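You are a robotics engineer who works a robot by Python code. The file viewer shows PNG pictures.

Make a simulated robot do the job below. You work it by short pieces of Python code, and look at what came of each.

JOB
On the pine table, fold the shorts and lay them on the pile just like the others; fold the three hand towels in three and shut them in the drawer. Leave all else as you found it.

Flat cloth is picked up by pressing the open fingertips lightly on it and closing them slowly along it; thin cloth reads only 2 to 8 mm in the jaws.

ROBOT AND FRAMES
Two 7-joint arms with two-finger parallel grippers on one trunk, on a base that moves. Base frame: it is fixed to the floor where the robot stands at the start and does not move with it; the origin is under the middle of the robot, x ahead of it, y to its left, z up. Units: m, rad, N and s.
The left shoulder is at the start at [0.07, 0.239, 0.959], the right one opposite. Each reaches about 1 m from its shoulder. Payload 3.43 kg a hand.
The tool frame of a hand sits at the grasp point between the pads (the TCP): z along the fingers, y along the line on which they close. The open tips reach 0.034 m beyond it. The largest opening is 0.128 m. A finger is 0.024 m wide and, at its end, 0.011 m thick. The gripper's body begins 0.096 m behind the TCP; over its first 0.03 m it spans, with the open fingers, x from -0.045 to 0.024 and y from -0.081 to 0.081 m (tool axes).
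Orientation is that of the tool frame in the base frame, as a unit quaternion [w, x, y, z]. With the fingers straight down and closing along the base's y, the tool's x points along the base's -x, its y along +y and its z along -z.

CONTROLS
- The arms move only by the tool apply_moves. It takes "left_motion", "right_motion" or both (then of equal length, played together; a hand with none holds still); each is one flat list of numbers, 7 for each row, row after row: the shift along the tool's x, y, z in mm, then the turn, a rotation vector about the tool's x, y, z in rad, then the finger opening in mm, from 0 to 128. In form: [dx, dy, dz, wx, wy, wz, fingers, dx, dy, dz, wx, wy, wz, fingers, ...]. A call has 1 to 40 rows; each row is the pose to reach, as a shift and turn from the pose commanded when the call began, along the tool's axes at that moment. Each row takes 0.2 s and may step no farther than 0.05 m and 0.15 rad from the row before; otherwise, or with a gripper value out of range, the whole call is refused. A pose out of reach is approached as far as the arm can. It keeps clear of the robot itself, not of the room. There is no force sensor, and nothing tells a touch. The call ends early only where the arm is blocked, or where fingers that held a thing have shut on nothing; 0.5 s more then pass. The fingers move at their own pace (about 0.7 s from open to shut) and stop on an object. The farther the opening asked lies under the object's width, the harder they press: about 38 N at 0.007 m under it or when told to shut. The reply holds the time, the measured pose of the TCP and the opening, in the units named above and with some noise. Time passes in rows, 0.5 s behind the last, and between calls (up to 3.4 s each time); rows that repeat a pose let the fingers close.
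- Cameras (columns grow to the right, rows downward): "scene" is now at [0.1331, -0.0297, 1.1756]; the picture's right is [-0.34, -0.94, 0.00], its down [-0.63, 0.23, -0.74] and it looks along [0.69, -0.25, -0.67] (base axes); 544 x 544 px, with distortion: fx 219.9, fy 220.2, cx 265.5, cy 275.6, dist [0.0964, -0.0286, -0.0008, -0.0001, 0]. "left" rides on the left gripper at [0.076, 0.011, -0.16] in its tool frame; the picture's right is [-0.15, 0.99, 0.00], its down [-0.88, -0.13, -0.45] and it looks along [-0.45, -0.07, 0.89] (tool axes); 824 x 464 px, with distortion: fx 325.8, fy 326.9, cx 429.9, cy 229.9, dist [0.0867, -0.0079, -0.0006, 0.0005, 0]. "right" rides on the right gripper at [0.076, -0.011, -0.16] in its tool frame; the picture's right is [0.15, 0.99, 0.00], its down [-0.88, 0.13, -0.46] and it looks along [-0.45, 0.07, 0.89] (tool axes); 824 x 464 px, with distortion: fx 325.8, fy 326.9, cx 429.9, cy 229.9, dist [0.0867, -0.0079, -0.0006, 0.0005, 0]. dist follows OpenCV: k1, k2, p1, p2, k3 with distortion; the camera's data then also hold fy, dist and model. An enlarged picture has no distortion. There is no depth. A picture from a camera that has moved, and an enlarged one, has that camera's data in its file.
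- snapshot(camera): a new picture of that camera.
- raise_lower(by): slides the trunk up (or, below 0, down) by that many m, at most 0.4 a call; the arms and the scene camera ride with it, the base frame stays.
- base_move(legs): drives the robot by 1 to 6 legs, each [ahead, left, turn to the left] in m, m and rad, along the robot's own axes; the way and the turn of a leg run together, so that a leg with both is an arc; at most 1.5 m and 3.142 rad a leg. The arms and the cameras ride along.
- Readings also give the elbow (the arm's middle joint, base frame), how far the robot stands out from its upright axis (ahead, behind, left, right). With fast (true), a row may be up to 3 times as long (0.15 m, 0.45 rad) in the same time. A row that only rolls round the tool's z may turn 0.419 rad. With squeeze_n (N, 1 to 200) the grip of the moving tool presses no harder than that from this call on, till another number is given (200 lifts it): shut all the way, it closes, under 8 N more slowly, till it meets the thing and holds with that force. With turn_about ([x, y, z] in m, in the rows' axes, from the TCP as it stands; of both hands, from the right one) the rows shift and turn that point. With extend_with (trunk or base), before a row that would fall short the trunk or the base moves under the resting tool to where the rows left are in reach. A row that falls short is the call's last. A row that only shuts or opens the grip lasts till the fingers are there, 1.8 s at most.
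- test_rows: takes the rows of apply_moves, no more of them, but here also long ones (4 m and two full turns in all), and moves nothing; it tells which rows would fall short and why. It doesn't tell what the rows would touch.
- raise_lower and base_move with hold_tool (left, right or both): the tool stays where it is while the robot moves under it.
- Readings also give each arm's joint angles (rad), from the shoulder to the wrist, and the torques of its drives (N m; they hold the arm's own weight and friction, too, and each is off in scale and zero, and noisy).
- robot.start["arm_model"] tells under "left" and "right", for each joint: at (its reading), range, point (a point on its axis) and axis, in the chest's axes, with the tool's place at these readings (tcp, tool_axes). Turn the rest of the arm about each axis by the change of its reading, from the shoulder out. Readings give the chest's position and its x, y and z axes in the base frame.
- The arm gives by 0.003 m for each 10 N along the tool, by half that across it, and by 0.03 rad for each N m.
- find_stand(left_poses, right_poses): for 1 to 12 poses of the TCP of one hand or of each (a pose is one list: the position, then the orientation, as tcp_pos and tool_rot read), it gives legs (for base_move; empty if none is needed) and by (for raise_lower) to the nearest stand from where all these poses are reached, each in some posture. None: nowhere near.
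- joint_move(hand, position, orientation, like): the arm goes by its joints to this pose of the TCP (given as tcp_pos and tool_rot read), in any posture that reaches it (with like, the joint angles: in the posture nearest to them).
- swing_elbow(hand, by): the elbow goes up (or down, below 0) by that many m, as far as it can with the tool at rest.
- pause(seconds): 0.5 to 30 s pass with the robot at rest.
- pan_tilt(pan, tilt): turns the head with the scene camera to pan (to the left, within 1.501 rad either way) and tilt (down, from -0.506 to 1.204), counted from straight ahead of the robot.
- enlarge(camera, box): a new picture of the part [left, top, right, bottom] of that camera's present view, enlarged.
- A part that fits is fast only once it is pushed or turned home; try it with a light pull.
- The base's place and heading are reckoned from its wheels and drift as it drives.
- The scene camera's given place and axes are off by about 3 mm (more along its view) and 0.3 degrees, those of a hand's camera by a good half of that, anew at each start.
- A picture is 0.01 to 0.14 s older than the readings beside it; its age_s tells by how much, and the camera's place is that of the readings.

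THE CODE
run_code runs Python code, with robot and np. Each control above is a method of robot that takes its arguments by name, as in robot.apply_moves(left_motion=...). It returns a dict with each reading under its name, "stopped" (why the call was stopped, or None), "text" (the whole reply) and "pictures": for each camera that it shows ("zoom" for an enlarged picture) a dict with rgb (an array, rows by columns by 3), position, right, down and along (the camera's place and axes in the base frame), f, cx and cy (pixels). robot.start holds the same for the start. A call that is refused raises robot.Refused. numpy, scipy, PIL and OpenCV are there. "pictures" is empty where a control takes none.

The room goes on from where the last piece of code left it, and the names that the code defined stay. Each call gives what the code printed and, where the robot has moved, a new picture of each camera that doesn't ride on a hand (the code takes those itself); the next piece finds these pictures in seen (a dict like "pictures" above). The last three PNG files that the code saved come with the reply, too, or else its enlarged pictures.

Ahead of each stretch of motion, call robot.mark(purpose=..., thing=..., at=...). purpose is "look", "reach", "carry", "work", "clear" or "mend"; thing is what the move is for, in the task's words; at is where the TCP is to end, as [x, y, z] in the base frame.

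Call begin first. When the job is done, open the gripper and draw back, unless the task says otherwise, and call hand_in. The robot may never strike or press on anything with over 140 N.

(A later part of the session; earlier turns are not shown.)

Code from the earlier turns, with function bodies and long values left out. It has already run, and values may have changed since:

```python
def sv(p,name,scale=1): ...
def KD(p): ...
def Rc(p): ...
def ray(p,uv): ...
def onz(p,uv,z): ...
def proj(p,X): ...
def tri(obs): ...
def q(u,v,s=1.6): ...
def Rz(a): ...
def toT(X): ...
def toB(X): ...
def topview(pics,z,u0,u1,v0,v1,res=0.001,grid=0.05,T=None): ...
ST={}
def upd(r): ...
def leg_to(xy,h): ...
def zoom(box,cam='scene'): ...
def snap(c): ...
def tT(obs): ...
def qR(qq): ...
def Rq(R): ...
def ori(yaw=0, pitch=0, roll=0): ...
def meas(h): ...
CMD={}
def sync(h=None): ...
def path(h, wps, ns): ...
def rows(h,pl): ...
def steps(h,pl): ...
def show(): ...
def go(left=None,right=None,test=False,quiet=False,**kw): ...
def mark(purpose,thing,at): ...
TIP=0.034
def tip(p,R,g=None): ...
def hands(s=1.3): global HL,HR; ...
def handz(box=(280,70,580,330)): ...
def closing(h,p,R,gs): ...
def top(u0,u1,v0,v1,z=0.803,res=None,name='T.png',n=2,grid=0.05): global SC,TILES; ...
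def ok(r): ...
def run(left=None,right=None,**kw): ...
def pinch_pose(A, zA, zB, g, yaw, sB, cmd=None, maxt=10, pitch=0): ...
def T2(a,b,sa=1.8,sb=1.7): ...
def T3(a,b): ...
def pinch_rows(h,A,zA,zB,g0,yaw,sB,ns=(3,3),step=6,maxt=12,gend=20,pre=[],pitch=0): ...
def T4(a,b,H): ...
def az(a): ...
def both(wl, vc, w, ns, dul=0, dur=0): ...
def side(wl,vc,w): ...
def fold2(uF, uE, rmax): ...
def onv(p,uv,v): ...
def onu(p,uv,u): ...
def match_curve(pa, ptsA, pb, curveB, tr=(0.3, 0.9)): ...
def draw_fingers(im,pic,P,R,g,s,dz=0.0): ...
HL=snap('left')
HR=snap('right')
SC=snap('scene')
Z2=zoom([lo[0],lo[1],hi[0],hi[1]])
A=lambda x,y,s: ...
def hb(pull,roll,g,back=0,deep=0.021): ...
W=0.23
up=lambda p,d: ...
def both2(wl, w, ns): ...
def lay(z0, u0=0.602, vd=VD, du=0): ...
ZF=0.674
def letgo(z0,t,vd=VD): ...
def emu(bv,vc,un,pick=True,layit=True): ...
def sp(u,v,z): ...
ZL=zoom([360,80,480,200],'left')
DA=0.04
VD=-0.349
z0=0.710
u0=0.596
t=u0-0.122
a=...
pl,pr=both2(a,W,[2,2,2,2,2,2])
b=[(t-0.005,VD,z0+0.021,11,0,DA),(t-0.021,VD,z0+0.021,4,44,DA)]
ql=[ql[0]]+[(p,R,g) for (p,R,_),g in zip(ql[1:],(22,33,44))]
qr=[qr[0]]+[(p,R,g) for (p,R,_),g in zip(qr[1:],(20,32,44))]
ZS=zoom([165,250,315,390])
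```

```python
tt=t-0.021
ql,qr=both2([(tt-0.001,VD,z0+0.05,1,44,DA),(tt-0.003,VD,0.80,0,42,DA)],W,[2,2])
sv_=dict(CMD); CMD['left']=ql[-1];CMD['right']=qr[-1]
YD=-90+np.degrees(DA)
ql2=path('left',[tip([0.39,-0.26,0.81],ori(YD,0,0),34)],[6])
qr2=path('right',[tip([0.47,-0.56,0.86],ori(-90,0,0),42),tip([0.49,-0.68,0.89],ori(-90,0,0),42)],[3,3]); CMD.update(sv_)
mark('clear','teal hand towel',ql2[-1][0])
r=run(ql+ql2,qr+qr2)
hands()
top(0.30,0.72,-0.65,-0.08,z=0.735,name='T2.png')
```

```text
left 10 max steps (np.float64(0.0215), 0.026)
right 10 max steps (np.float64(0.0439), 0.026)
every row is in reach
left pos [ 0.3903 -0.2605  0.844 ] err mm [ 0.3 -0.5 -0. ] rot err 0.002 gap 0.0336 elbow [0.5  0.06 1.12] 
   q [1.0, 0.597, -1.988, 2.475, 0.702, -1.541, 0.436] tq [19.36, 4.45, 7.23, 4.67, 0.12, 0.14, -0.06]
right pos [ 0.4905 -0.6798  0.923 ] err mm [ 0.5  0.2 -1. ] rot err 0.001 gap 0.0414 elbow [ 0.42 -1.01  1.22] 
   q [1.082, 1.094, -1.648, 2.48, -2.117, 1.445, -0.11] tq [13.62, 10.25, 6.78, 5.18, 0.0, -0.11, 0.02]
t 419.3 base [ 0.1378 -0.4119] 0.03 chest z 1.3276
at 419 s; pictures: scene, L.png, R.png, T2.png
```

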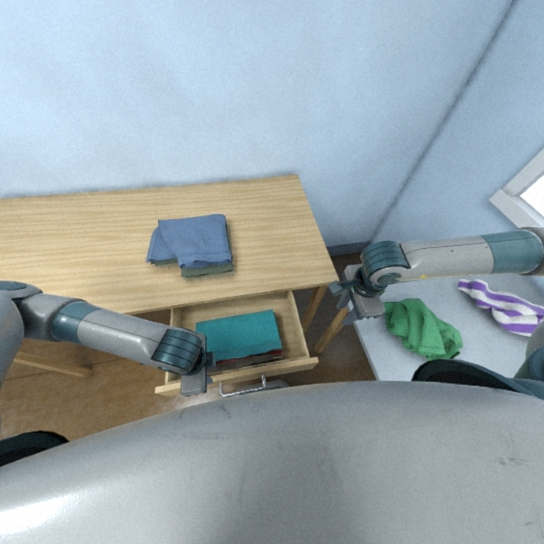

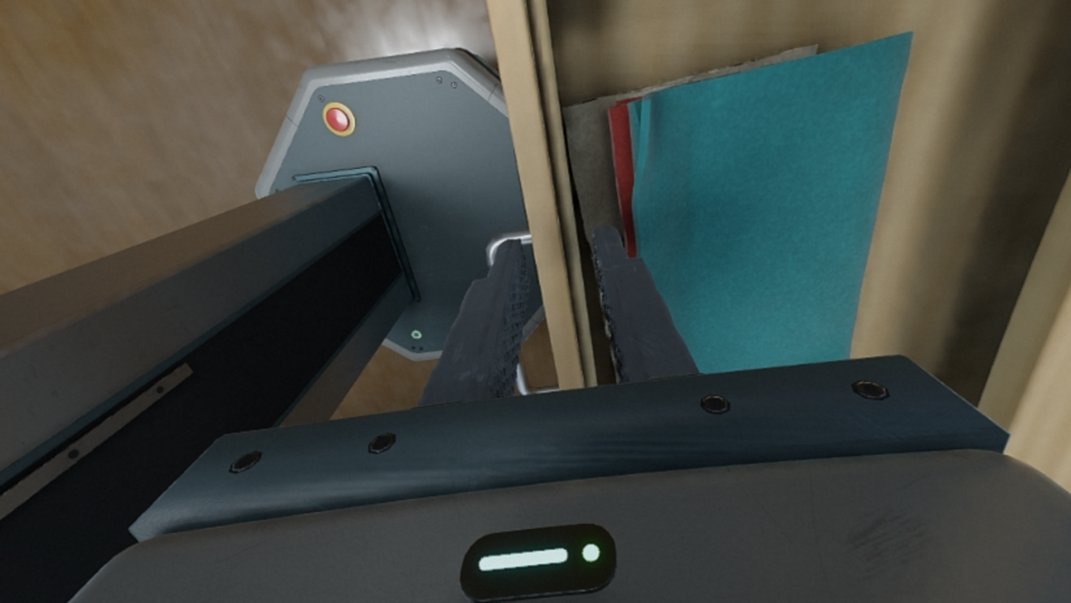

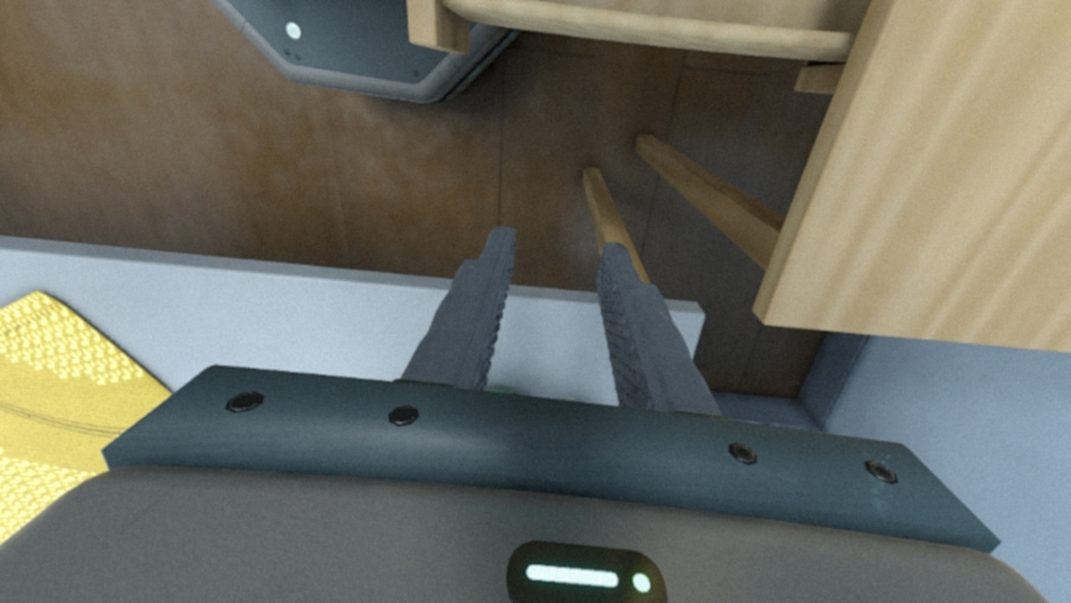

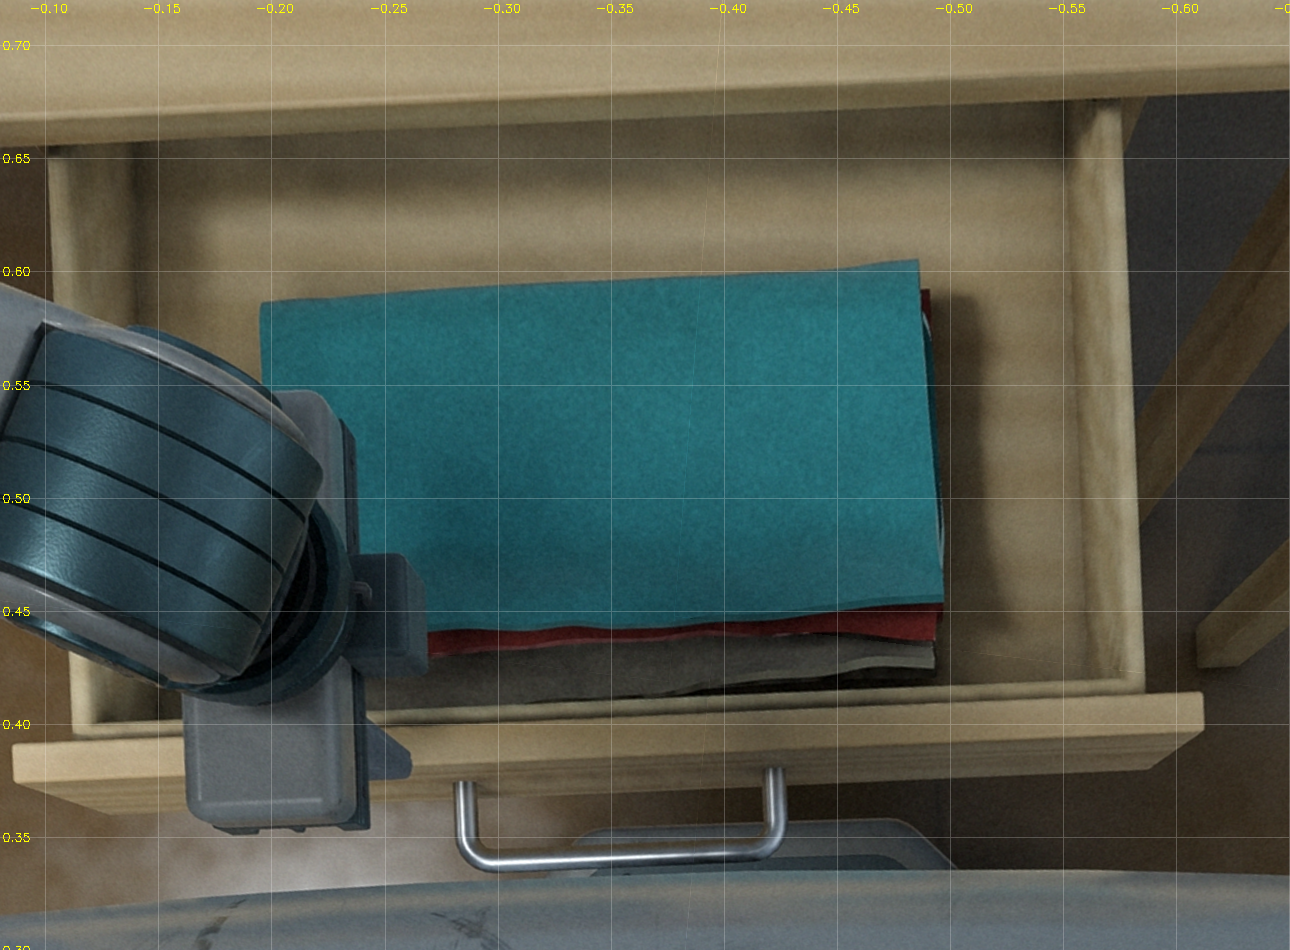

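```python
print('teal FL',tT([(HL,A(912,32,1.3)),(SC,sp(0.586,-0.195,0.735))]))
for z in (0.725,0.735,0.745,0.755):
    print(z,'far edge HL',toT(onz(HL,[A(880,200,1.3),A(851,355,1.3)],z)).round(3).tolist(),'scene',toT(onz(SC,[sp(0.592,-0.28,0.735),sp(0.599,-0.40,0.735)],z)).round(3).tolist())
for z in (0.76,0.77,0.78):
    print(z,'underside HL',toT(onz(HL,[A(1071,160,1.3),A(980,405,1.3)],z)).round(3).tolist(),'scene',toT(onz(SC,[sp(0.663,-0.28,0.735),sp(0.669,-0.42,0.735)],z)).round(3).tolist())
print('L bend',tT([(HL,A(493,246,1.3)),(SC,sp(0.3415,-0.289,0.735))]))
print('R bend',tT([(HL,A(523,386,1.3)),(SC,sp(0.347,-0.420,0.735))]))
print('bar',toT(onz(SC,[sp(0.3385,-0.31,0.735),sp(0.3425,-0.40,0.735)],0.714)))
ZL=zoom([420,10,740,200],'left'); sv(ZL,'Z.png',1.4)
```

```text
teal FL (array([ 0.594 , -0.1896,  0.7144]), [0.0006, 0.0006])
0.725 far edge HL [[0.593, -0.279, 0.725], [0.6, -0.398, 0.725]] scene [[0.596, -0.278, 0.725], [0.603, -0.4, 0.725]]
0.735 far edge HL [[0.586, -0.276, 0.735], [0.592, -0.391, 0.735]] scene [[0.592, -0.28, 0.735], [0.599, -0.4, 0.735]]
0.745 far edge HL [[0.579, -0.272, 0.745], [0.585, -0.383, 0.745]] scene [[0.588, -0.282, 0.745], [0.595, -0.4, 0.745]]
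0.755 far edge HL [[0.573, -0.269, 0.755], [0.578, -0.375, 0.755]] scene [[0.584, -0.283, 0.755], [0.59, -0.4, 0.755]]
0.76 underside HL [[0.654, -0.258, 0.76], [0.663, -0.421, 0.76]] scene [[0.65, -0.284, 0.76], [0.656, -0.42, 0.76]]
0.77 underside HL [[0.643, -0.255, 0.77], [0.652, -0.411, 0.77]] scene [[0.645, -0.286, 0.77], [0.651, -0.42, 0.77]]
0.78 underside HL [[0.633, -0.252, 0.78], [0.641, -0.401, 0.78]] scene [[0.64, -0.288, 0.78], [0.646, -0.42, 0.78]]
L bend (array([ 0.3422, -0.285 ,  0.7153]), [0.0015, 0.0015])
R bend (array([ 0.3461, -0.4186,  0.7077]), [0.0041, 0.0041])
bar [[ 0.3406 -0.3072  0.714 ]
 [ 0.3447 -0.3996  0.714 ]]
at 419 s; pictures: Z.png
```

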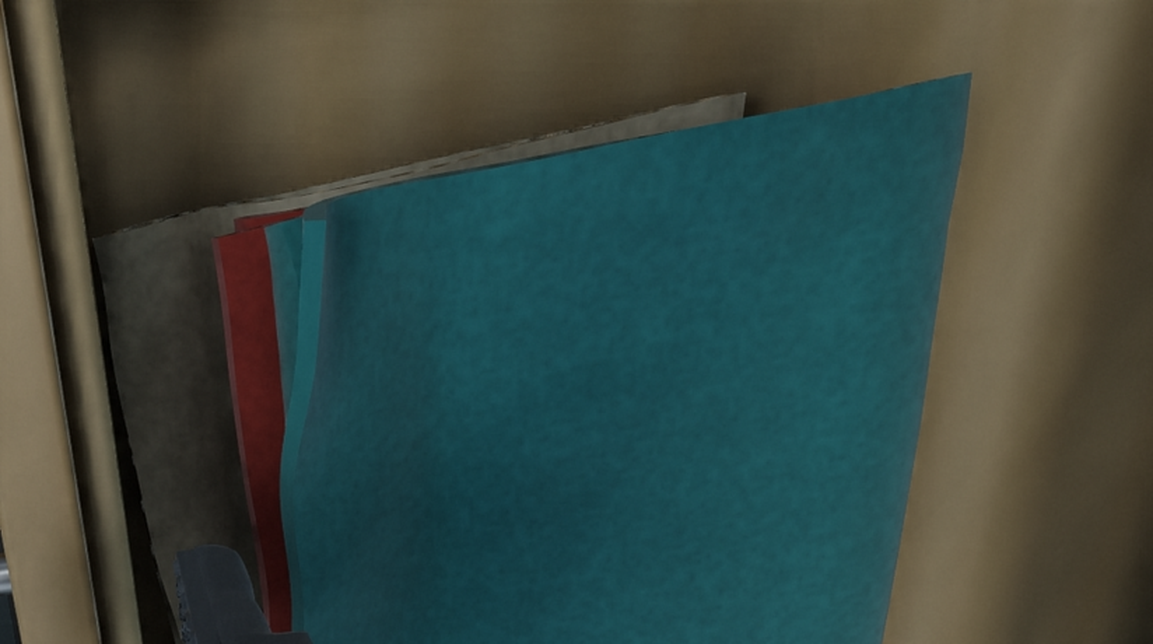

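```python
ND=np.array([np.cos(DA),np.sin(DA),0]); TD=np.array([-np.sin(DA),np.cos(DA),0])
BAR=np.array([0.3425,-0.352,0.714])
pl=path('left',[tip([0.338,-0.335,0.795],ori(YD,0,1),32),hb(0,11,30,0.045),hb(0,15,30)],[3,3,3])+[hb(0,15,0)]
sv_=dict(CMD); CMD['left']=pl[-1]
pp=path('left',[hb(-0.12,20,0),hb(-0.25,26,0),hb(-0.287,27,0)],[6,6,5]); CMD.update(sv_)
r=go(pl+pp,None,test=True)
if ok(r):
    mark('reach','drawer handle',pl[-1][0])
    r=go(pl)
    hands()
```

```text
left 27 max steps (np.float64(0.0407), 0.058)
every row is in reach
left pos [ 0.3398 -0.353   0.7263] err mm [ 0.7 -0.8 -0.3] rot err 0.006 gap 0.0106 elbow [ 0.46 -0.07  1.  ] 
   q [0.723, 0.262, -2.196, 2.164, 0.23, -1.686, 0.66] tq [13.23, -1.16, 5.06, 5.7, 0.14, 0.22, -0.19]
right pos [ 0.4904 -0.6805  0.9229] err mm [ 0.4 -0.5 -1.1] rot err 0.001 gap 0.0414 elbow [ 0.42 -1.01  1.22] 
   q [1.082, 1.094, -1.648, 2.48, -2.117, 1.443, -0.11] tq [13.38, 10.34, 6.73, 5.14, 0.0, -0.14, 0.02]
t 422.0 base [ 0.1378 -0.4119] 0.03 chest z 1.3278
at 422 s; pictures: scene, L.png, R.png
```

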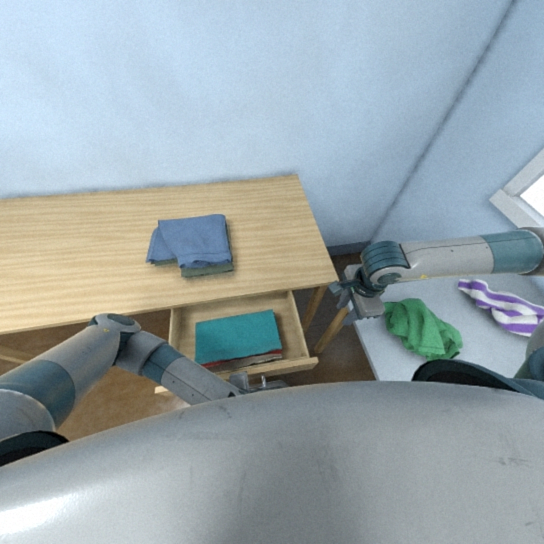

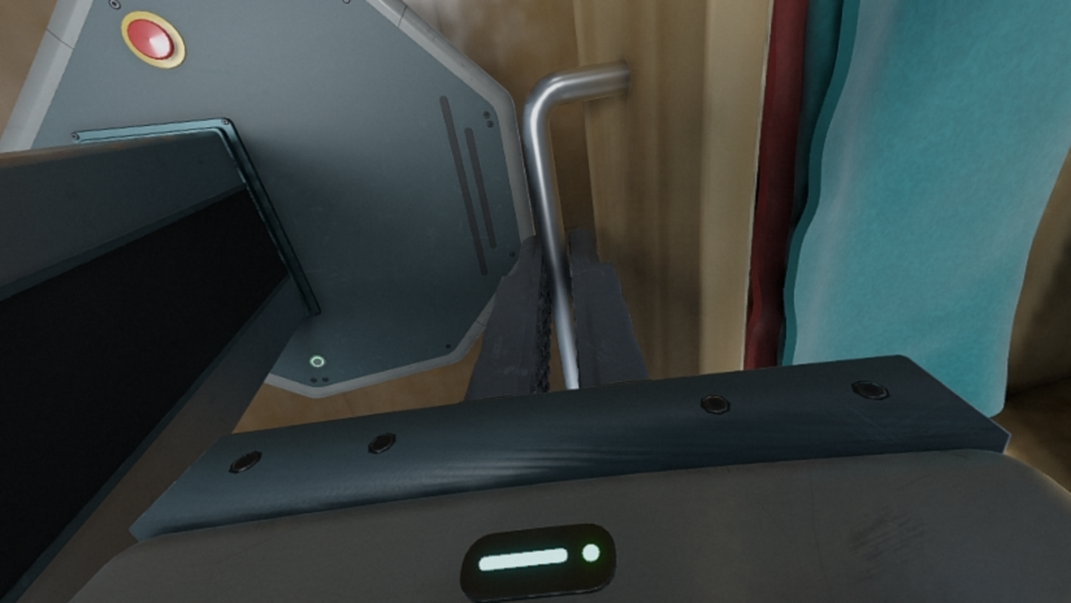

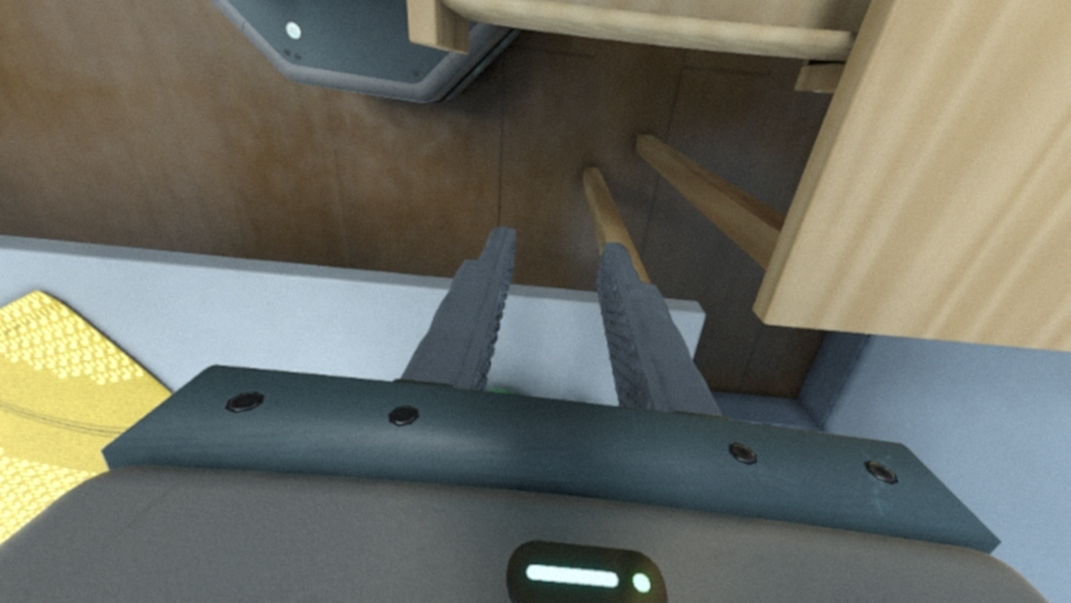

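```python
mark('work','drawer',hb(-0.277,27,0)[0])
pp=path('left',[hb(-0.012,15,0),hb(-0.13,20,0),hb(-0.225,25,0),hb(-0.24,26,0)],[2,6,6,2])
r=go(pp)
hands()
top(0.5,0.8,-0.65,-0.08,z=0.765,name='T2.png')
```

```text
left pos [ 0.5676 -0.3434  0.7254] err mm [-9.  -0.8 -0.3] rot err 0.021 gap 0.0106 elbow [ 0.53 -0.05  1.09] 
   q [0.986, 0.319, -2.089, 1.897, 0.339, -1.368, 0.463] tq [33.37, 3.1, 13.17, -1.41, -2.5, -0.87, -0.48]
right pos [ 0.4896 -0.6805  0.9232] err mm [-0.4 -0.5 -0.8] rot err 0.001 gap 0.0414 elbow [ 0.42 -1.01  1.22] 
   q [1.08, 1.094, -1.648, 2.478, -2.117, 1.443, -0.112] tq [13.65, 9.86, 6.66, 5.11, 0.04, -0.14, 0.01]
t 425.8 base [ 0.1378 -0.4119] 0.03 chest z 1.3282
at 426 s; pictures: scene, L.png, R.png, T2.png
```

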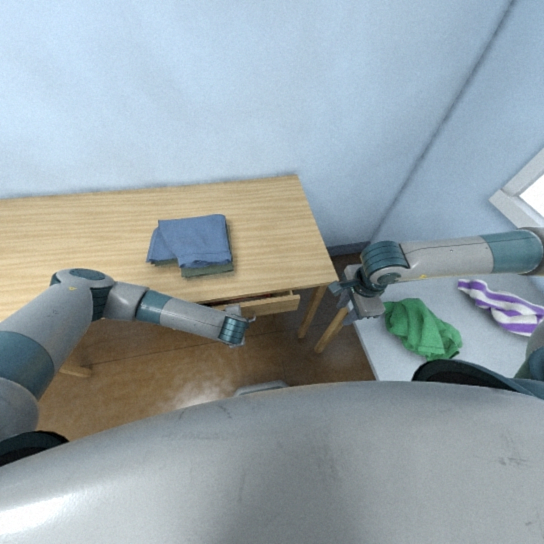

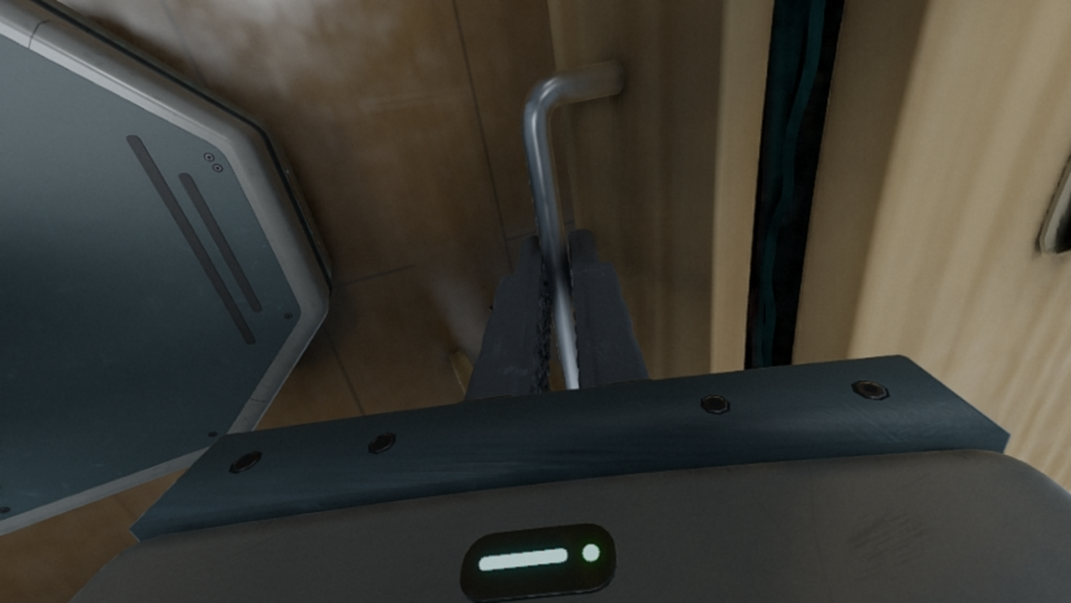

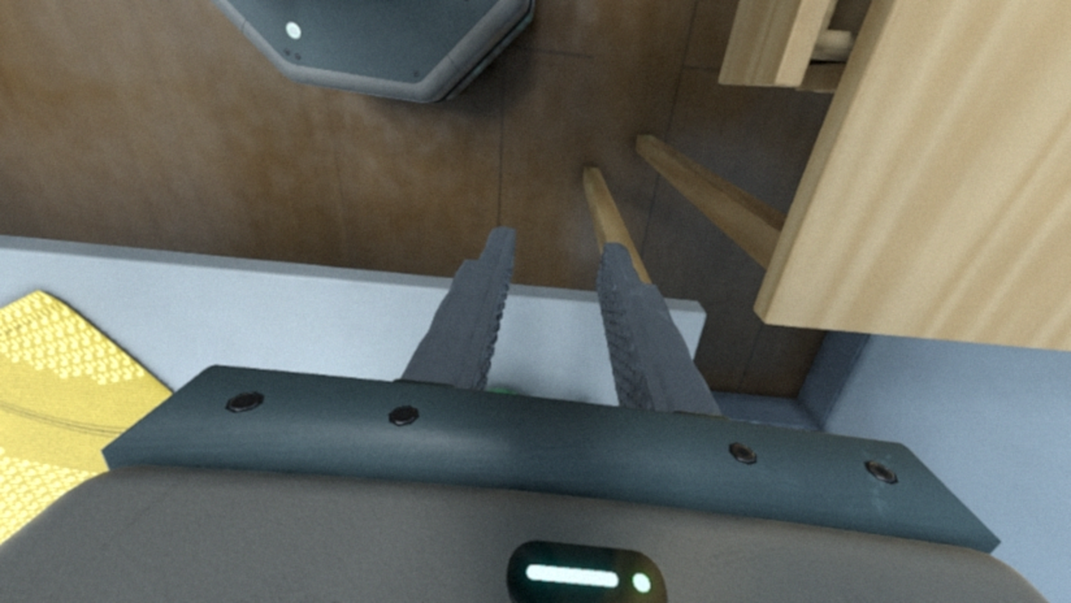

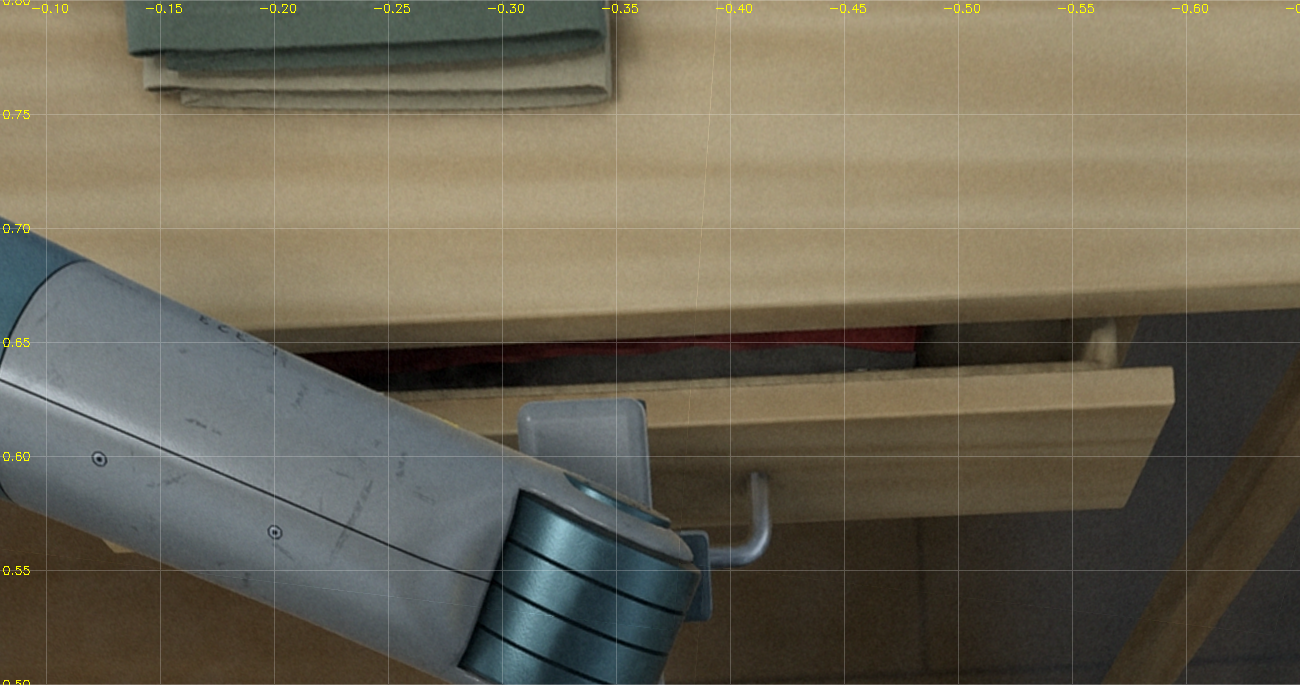

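```python
pp=path('left',[hb(-0.272,27,0),hb(-0.291,27,0)],[3,3])
r=go(pp)
p,R=meas('left'); print('bar travel',((p+R.apply([0,0,TIP-0.021]))-BAR)@ND)
hands()
top(0.5,0.8,-0.65,-0.08,z=0.765,name='T2.png')
```

```text
left pos [ 0.6147 -0.3415  0.7253] err mm [-12.6  -0.9  -0.3] rot err 0.022 gap 0.0106 elbow [ 0.55 -0.05  1.1 ] 
   q [1.031, 0.316, -2.073, 1.805, 0.384, -1.279, 0.408] tq [38.57, 2.56, 16.35, -4.11, -3.23, -0.67, -0.45]
right pos [ 0.4889 -0.6804  0.9235] err mm [-1.1 -0.4 -0.5] rot err 0.001 gap 0.0414 elbow [ 0.42 -1.01  1.22] 
   q [1.082, 1.094, -1.646, 2.478, -2.117, 1.443, -0.112] tq [13.76, 10.03, 6.83, 4.55, 0.06, -0.2, 0.01]
t 427.5 base [ 0.1377 -0.4119] 0.03 chest z 1.3278
bar travel 0.2780944337564763
at 427 s; pictures: scene, L.png, R.png, T2.png
```

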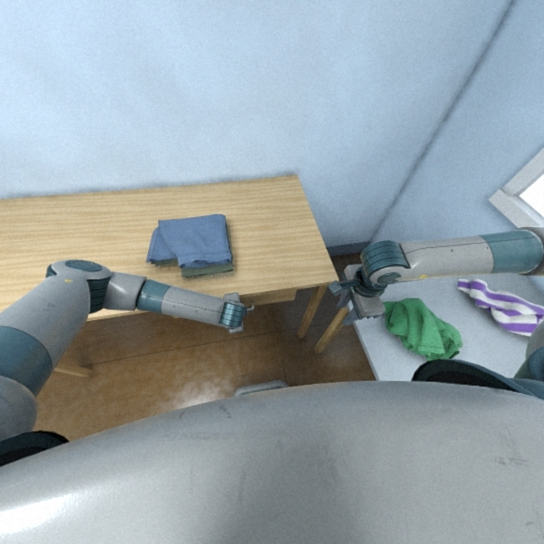

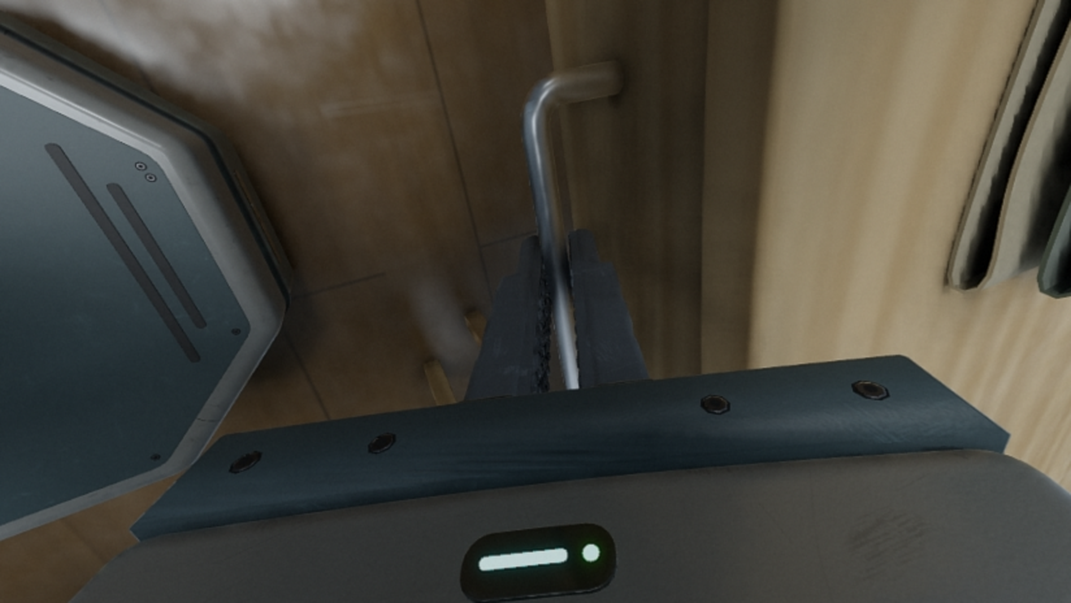

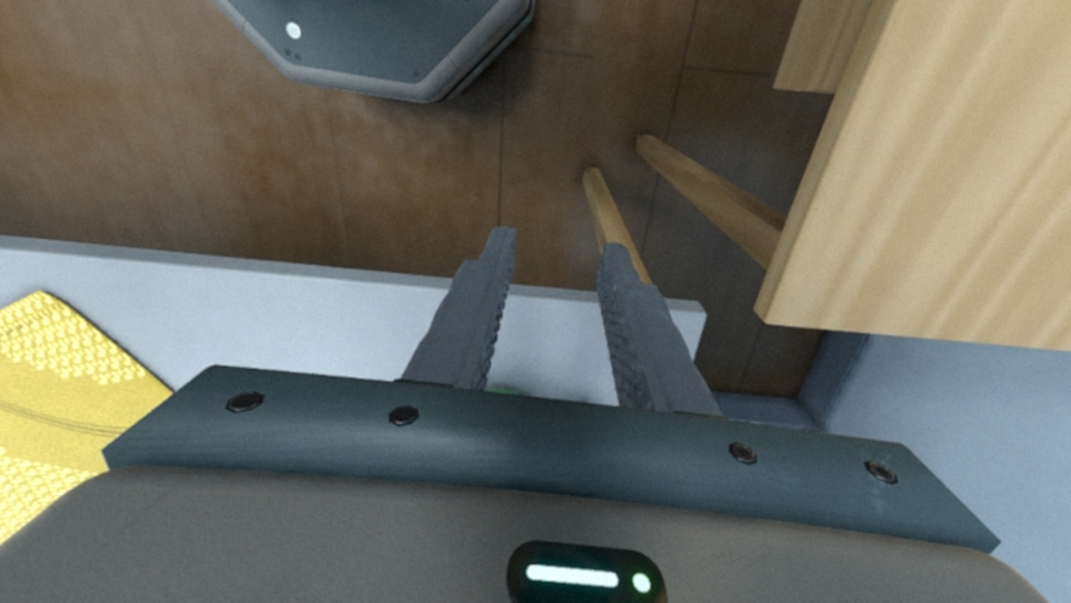

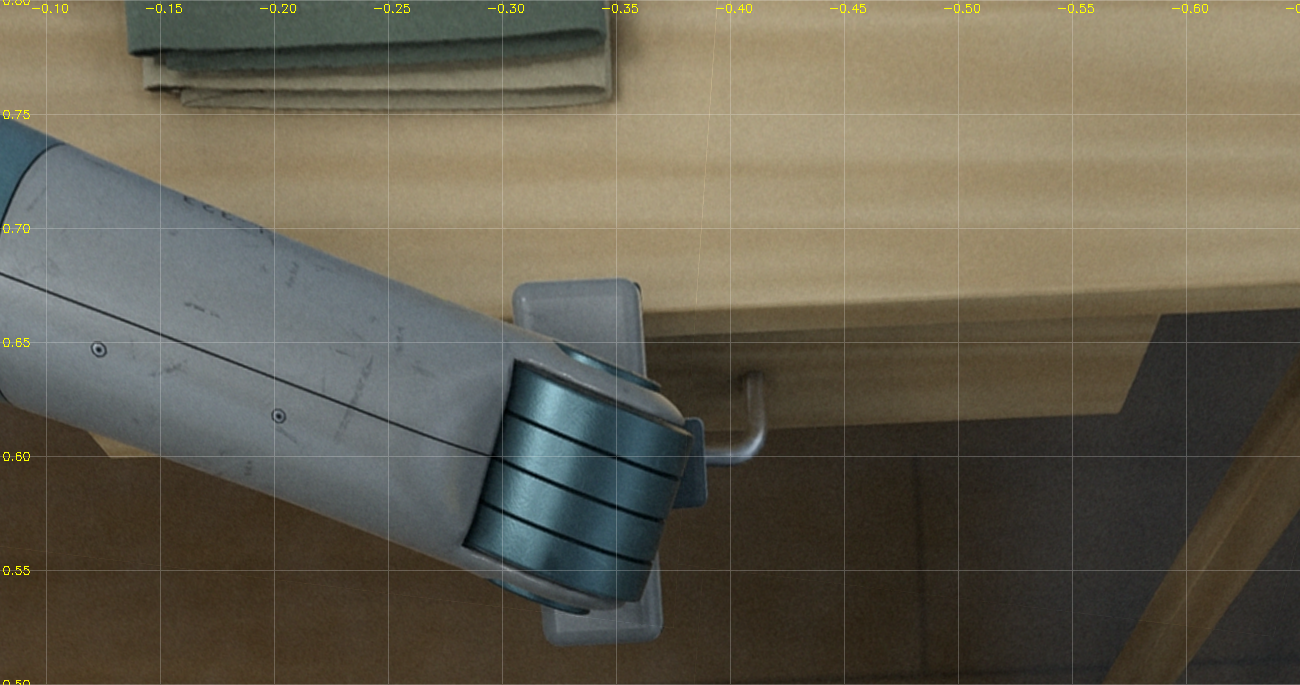

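```python
rel=[hb(-0.277,27,28)]
sv_=dict(CMD); CMD['left']=rel[-1]
pl=path('left',[hb(-0.277,27,28,0.05),hb(-0.275,24,32,0.11),tip([0.49,-0.17,0.88],ori(-90,0,4),42)],[2,2,6]); CMD.update(sv_)
mark('clear','drawer handle',pl[-1][0])
r=run(rel+pl)
hands()
top(0.5,1.15,-0.75,0.1,z=0.85,name='T2.png')
ZS=zoom([130,195,330,335]); sv(ZS,'Z.png',1.8)
```

```text
left 11 max steps (np.float64(0.0506), 0.059)
every row is in reach
Traceback (most recent call last):
  File "code137", line 5, in <module>
    r=run(rel+pl)
  File "code20", line 10, in run
    if ok(r): return go(left,right,**kw)
                     ~~^^^^^^^^^^^^^^^^^
  File "code9", line 63, in go
    r=upd(robot.apply_moves(**a,**kw))
          ~~~~~~~~~~~~~~~~~^^^^^^^^^^
Refused: row 11 steps farther than a row can; nothing moved
at 427 s; pictures: scene
```

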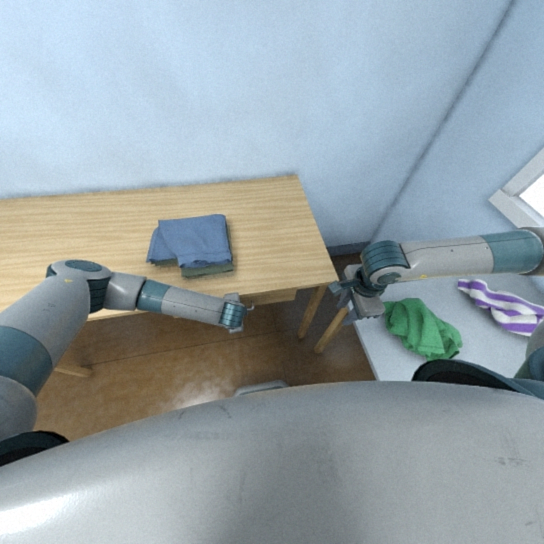

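```python
sv_=dict(CMD); CMD['left']=rel[-1]
pl=path('left',[hb(-0.277,27,28,0.05),hb(-0.275,24,32,0.11),tip([0.51,-0.24,0.86],ori(-90,0,10),40),tip([0.49,-0.19,0.875],ori(-90,0,5),42)],[2,2,4,3]); CMD.update(sv_)
mark('clear','drawer handle',pl[-1][0])
r=run(rel+pl)
hands()
top(0.5,1.15,-0.75,0.1,z=0.85,name='T2.png')
ZS=zoom([130,195,330,335]); sv(ZS,'Z.png',1.8)
```

```text
left 12 max steps (np.float64(0.0413), 0.062)
every row is in reach
left pos [ 0.4867 -0.1906  0.9086] err mm [-0.4 -0.6 -0.3] rot err 0.003 gap 0.0426 elbow [0.49 0.13 1.24] 
   q [1.333, 0.812, -2.026, 2.484, 0.869, -1.36, 0.202] tq [20.45, 2.91, 8.09, 3.3, 0.0, 0.18, -0.09]
right pos [ 0.4905 -0.68    0.923 ] err mm [ 0.5  0.  -1. ] rot err 0.003 gap 0.0414 elbow [ 0.42 -1.01  1.22] 
   q [1.082, 1.096, -1.646, 2.482, -2.117, 1.445, -0.11] tq [13.83, 9.63, 6.6, 5.1, -0.05, -0.13, 0.07]
t 430.5 base [ 0.1378 -0.4119] 0.03 chest z 1.3273
at 430 s; pictures: scene, R.png, T2.png, Z.png
```

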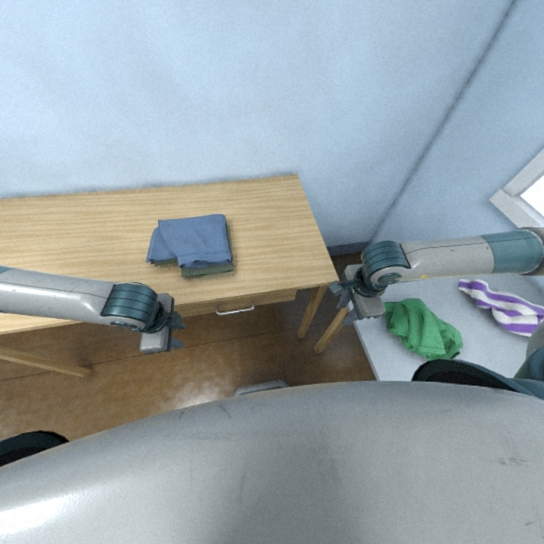

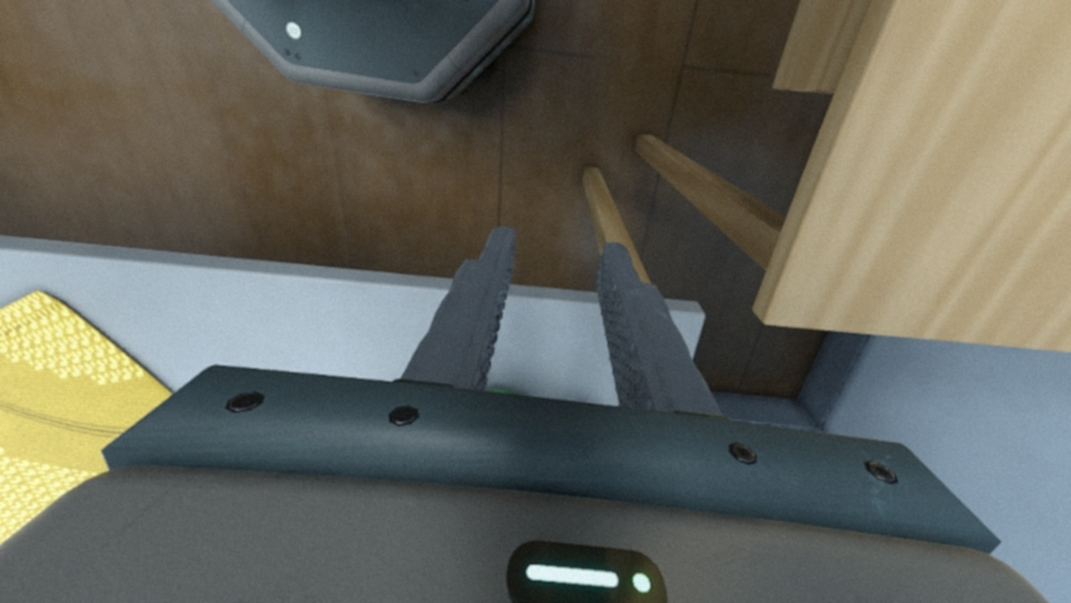

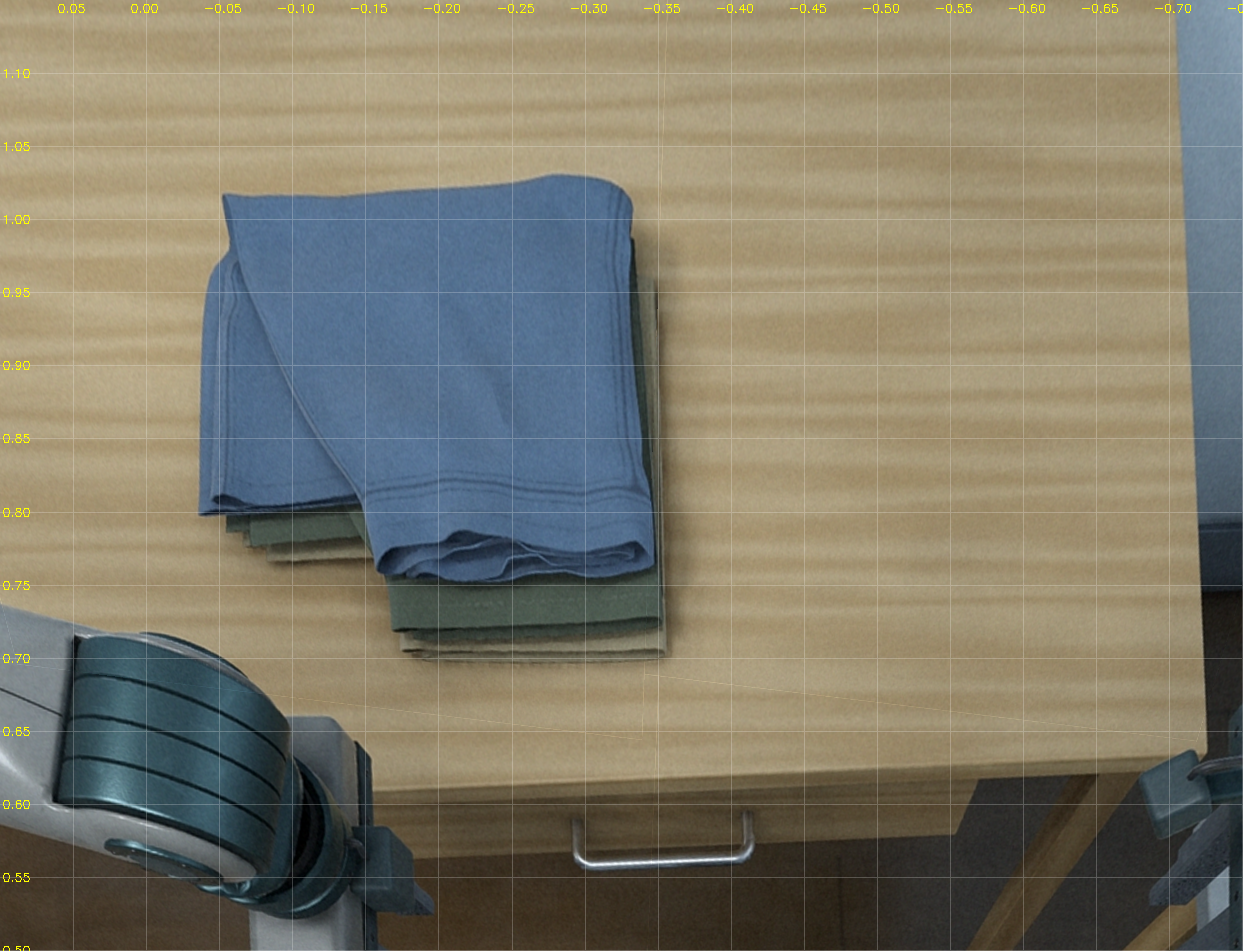

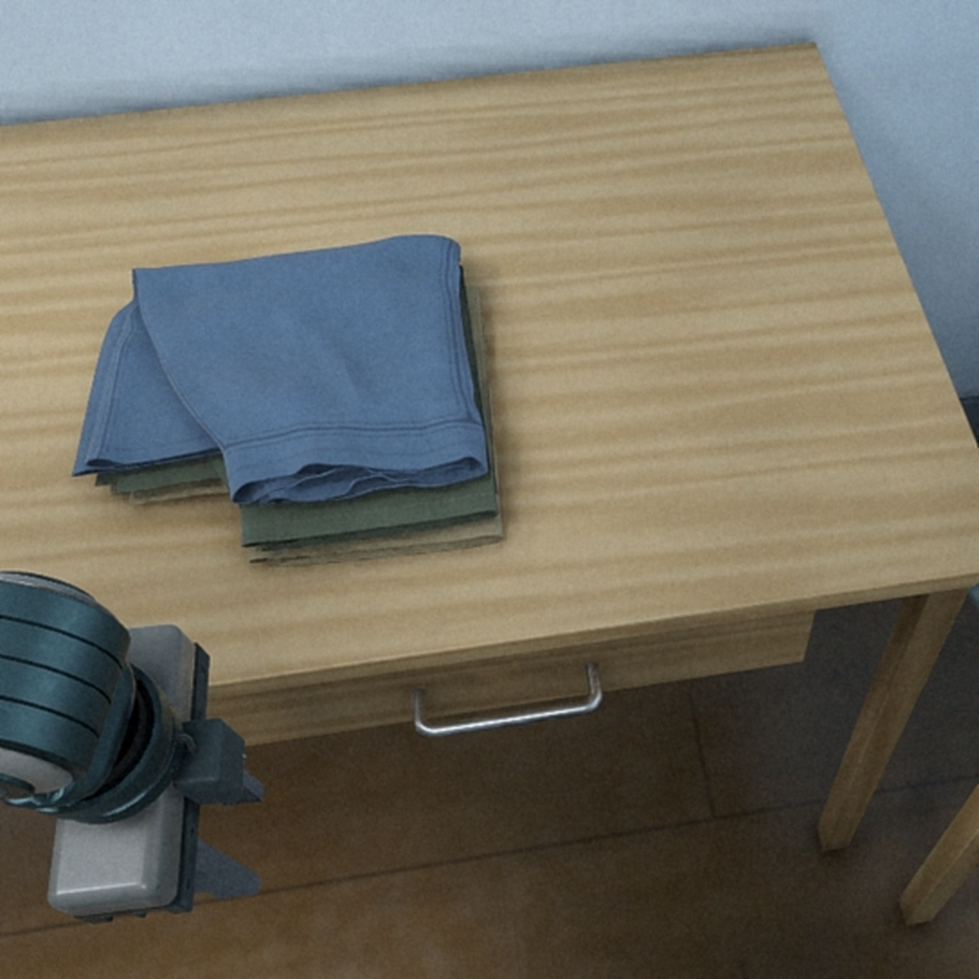

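```python
def recess(pic,c,e,s):
    C=toT(onz(pic,[A(*c,s)],0.657))[0]; E=toT(onz(pic,[A(*x,s) for x in e],0.8))
    d=E[1]-E[0]; d/=np.linalg.norm(d); return float(np.cross(d[:2],(C-E[0])[:2]))
print('before',recess(Z2,(742,376),[(10,417),(800,302)],1.5),'now',recess(ZS,(802,661),[(215,687),(970,573)],1.8))
print(ST['left_finger_gap'],ST['right_finger_gap'])
sv(HL,'L.png',1.3)
```

```text
before 0.015905315685727672 now 0.015083761816343414
0.0426 0.0414
at 430 s; pictures: L.png
```

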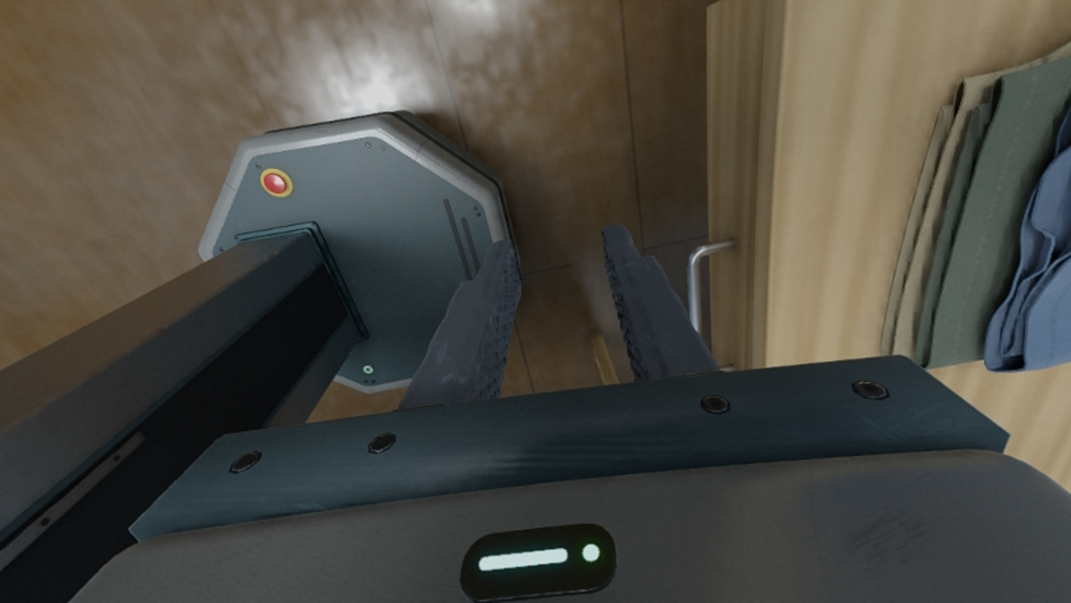

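Request:
hand_in()

```text
Handed in.
```

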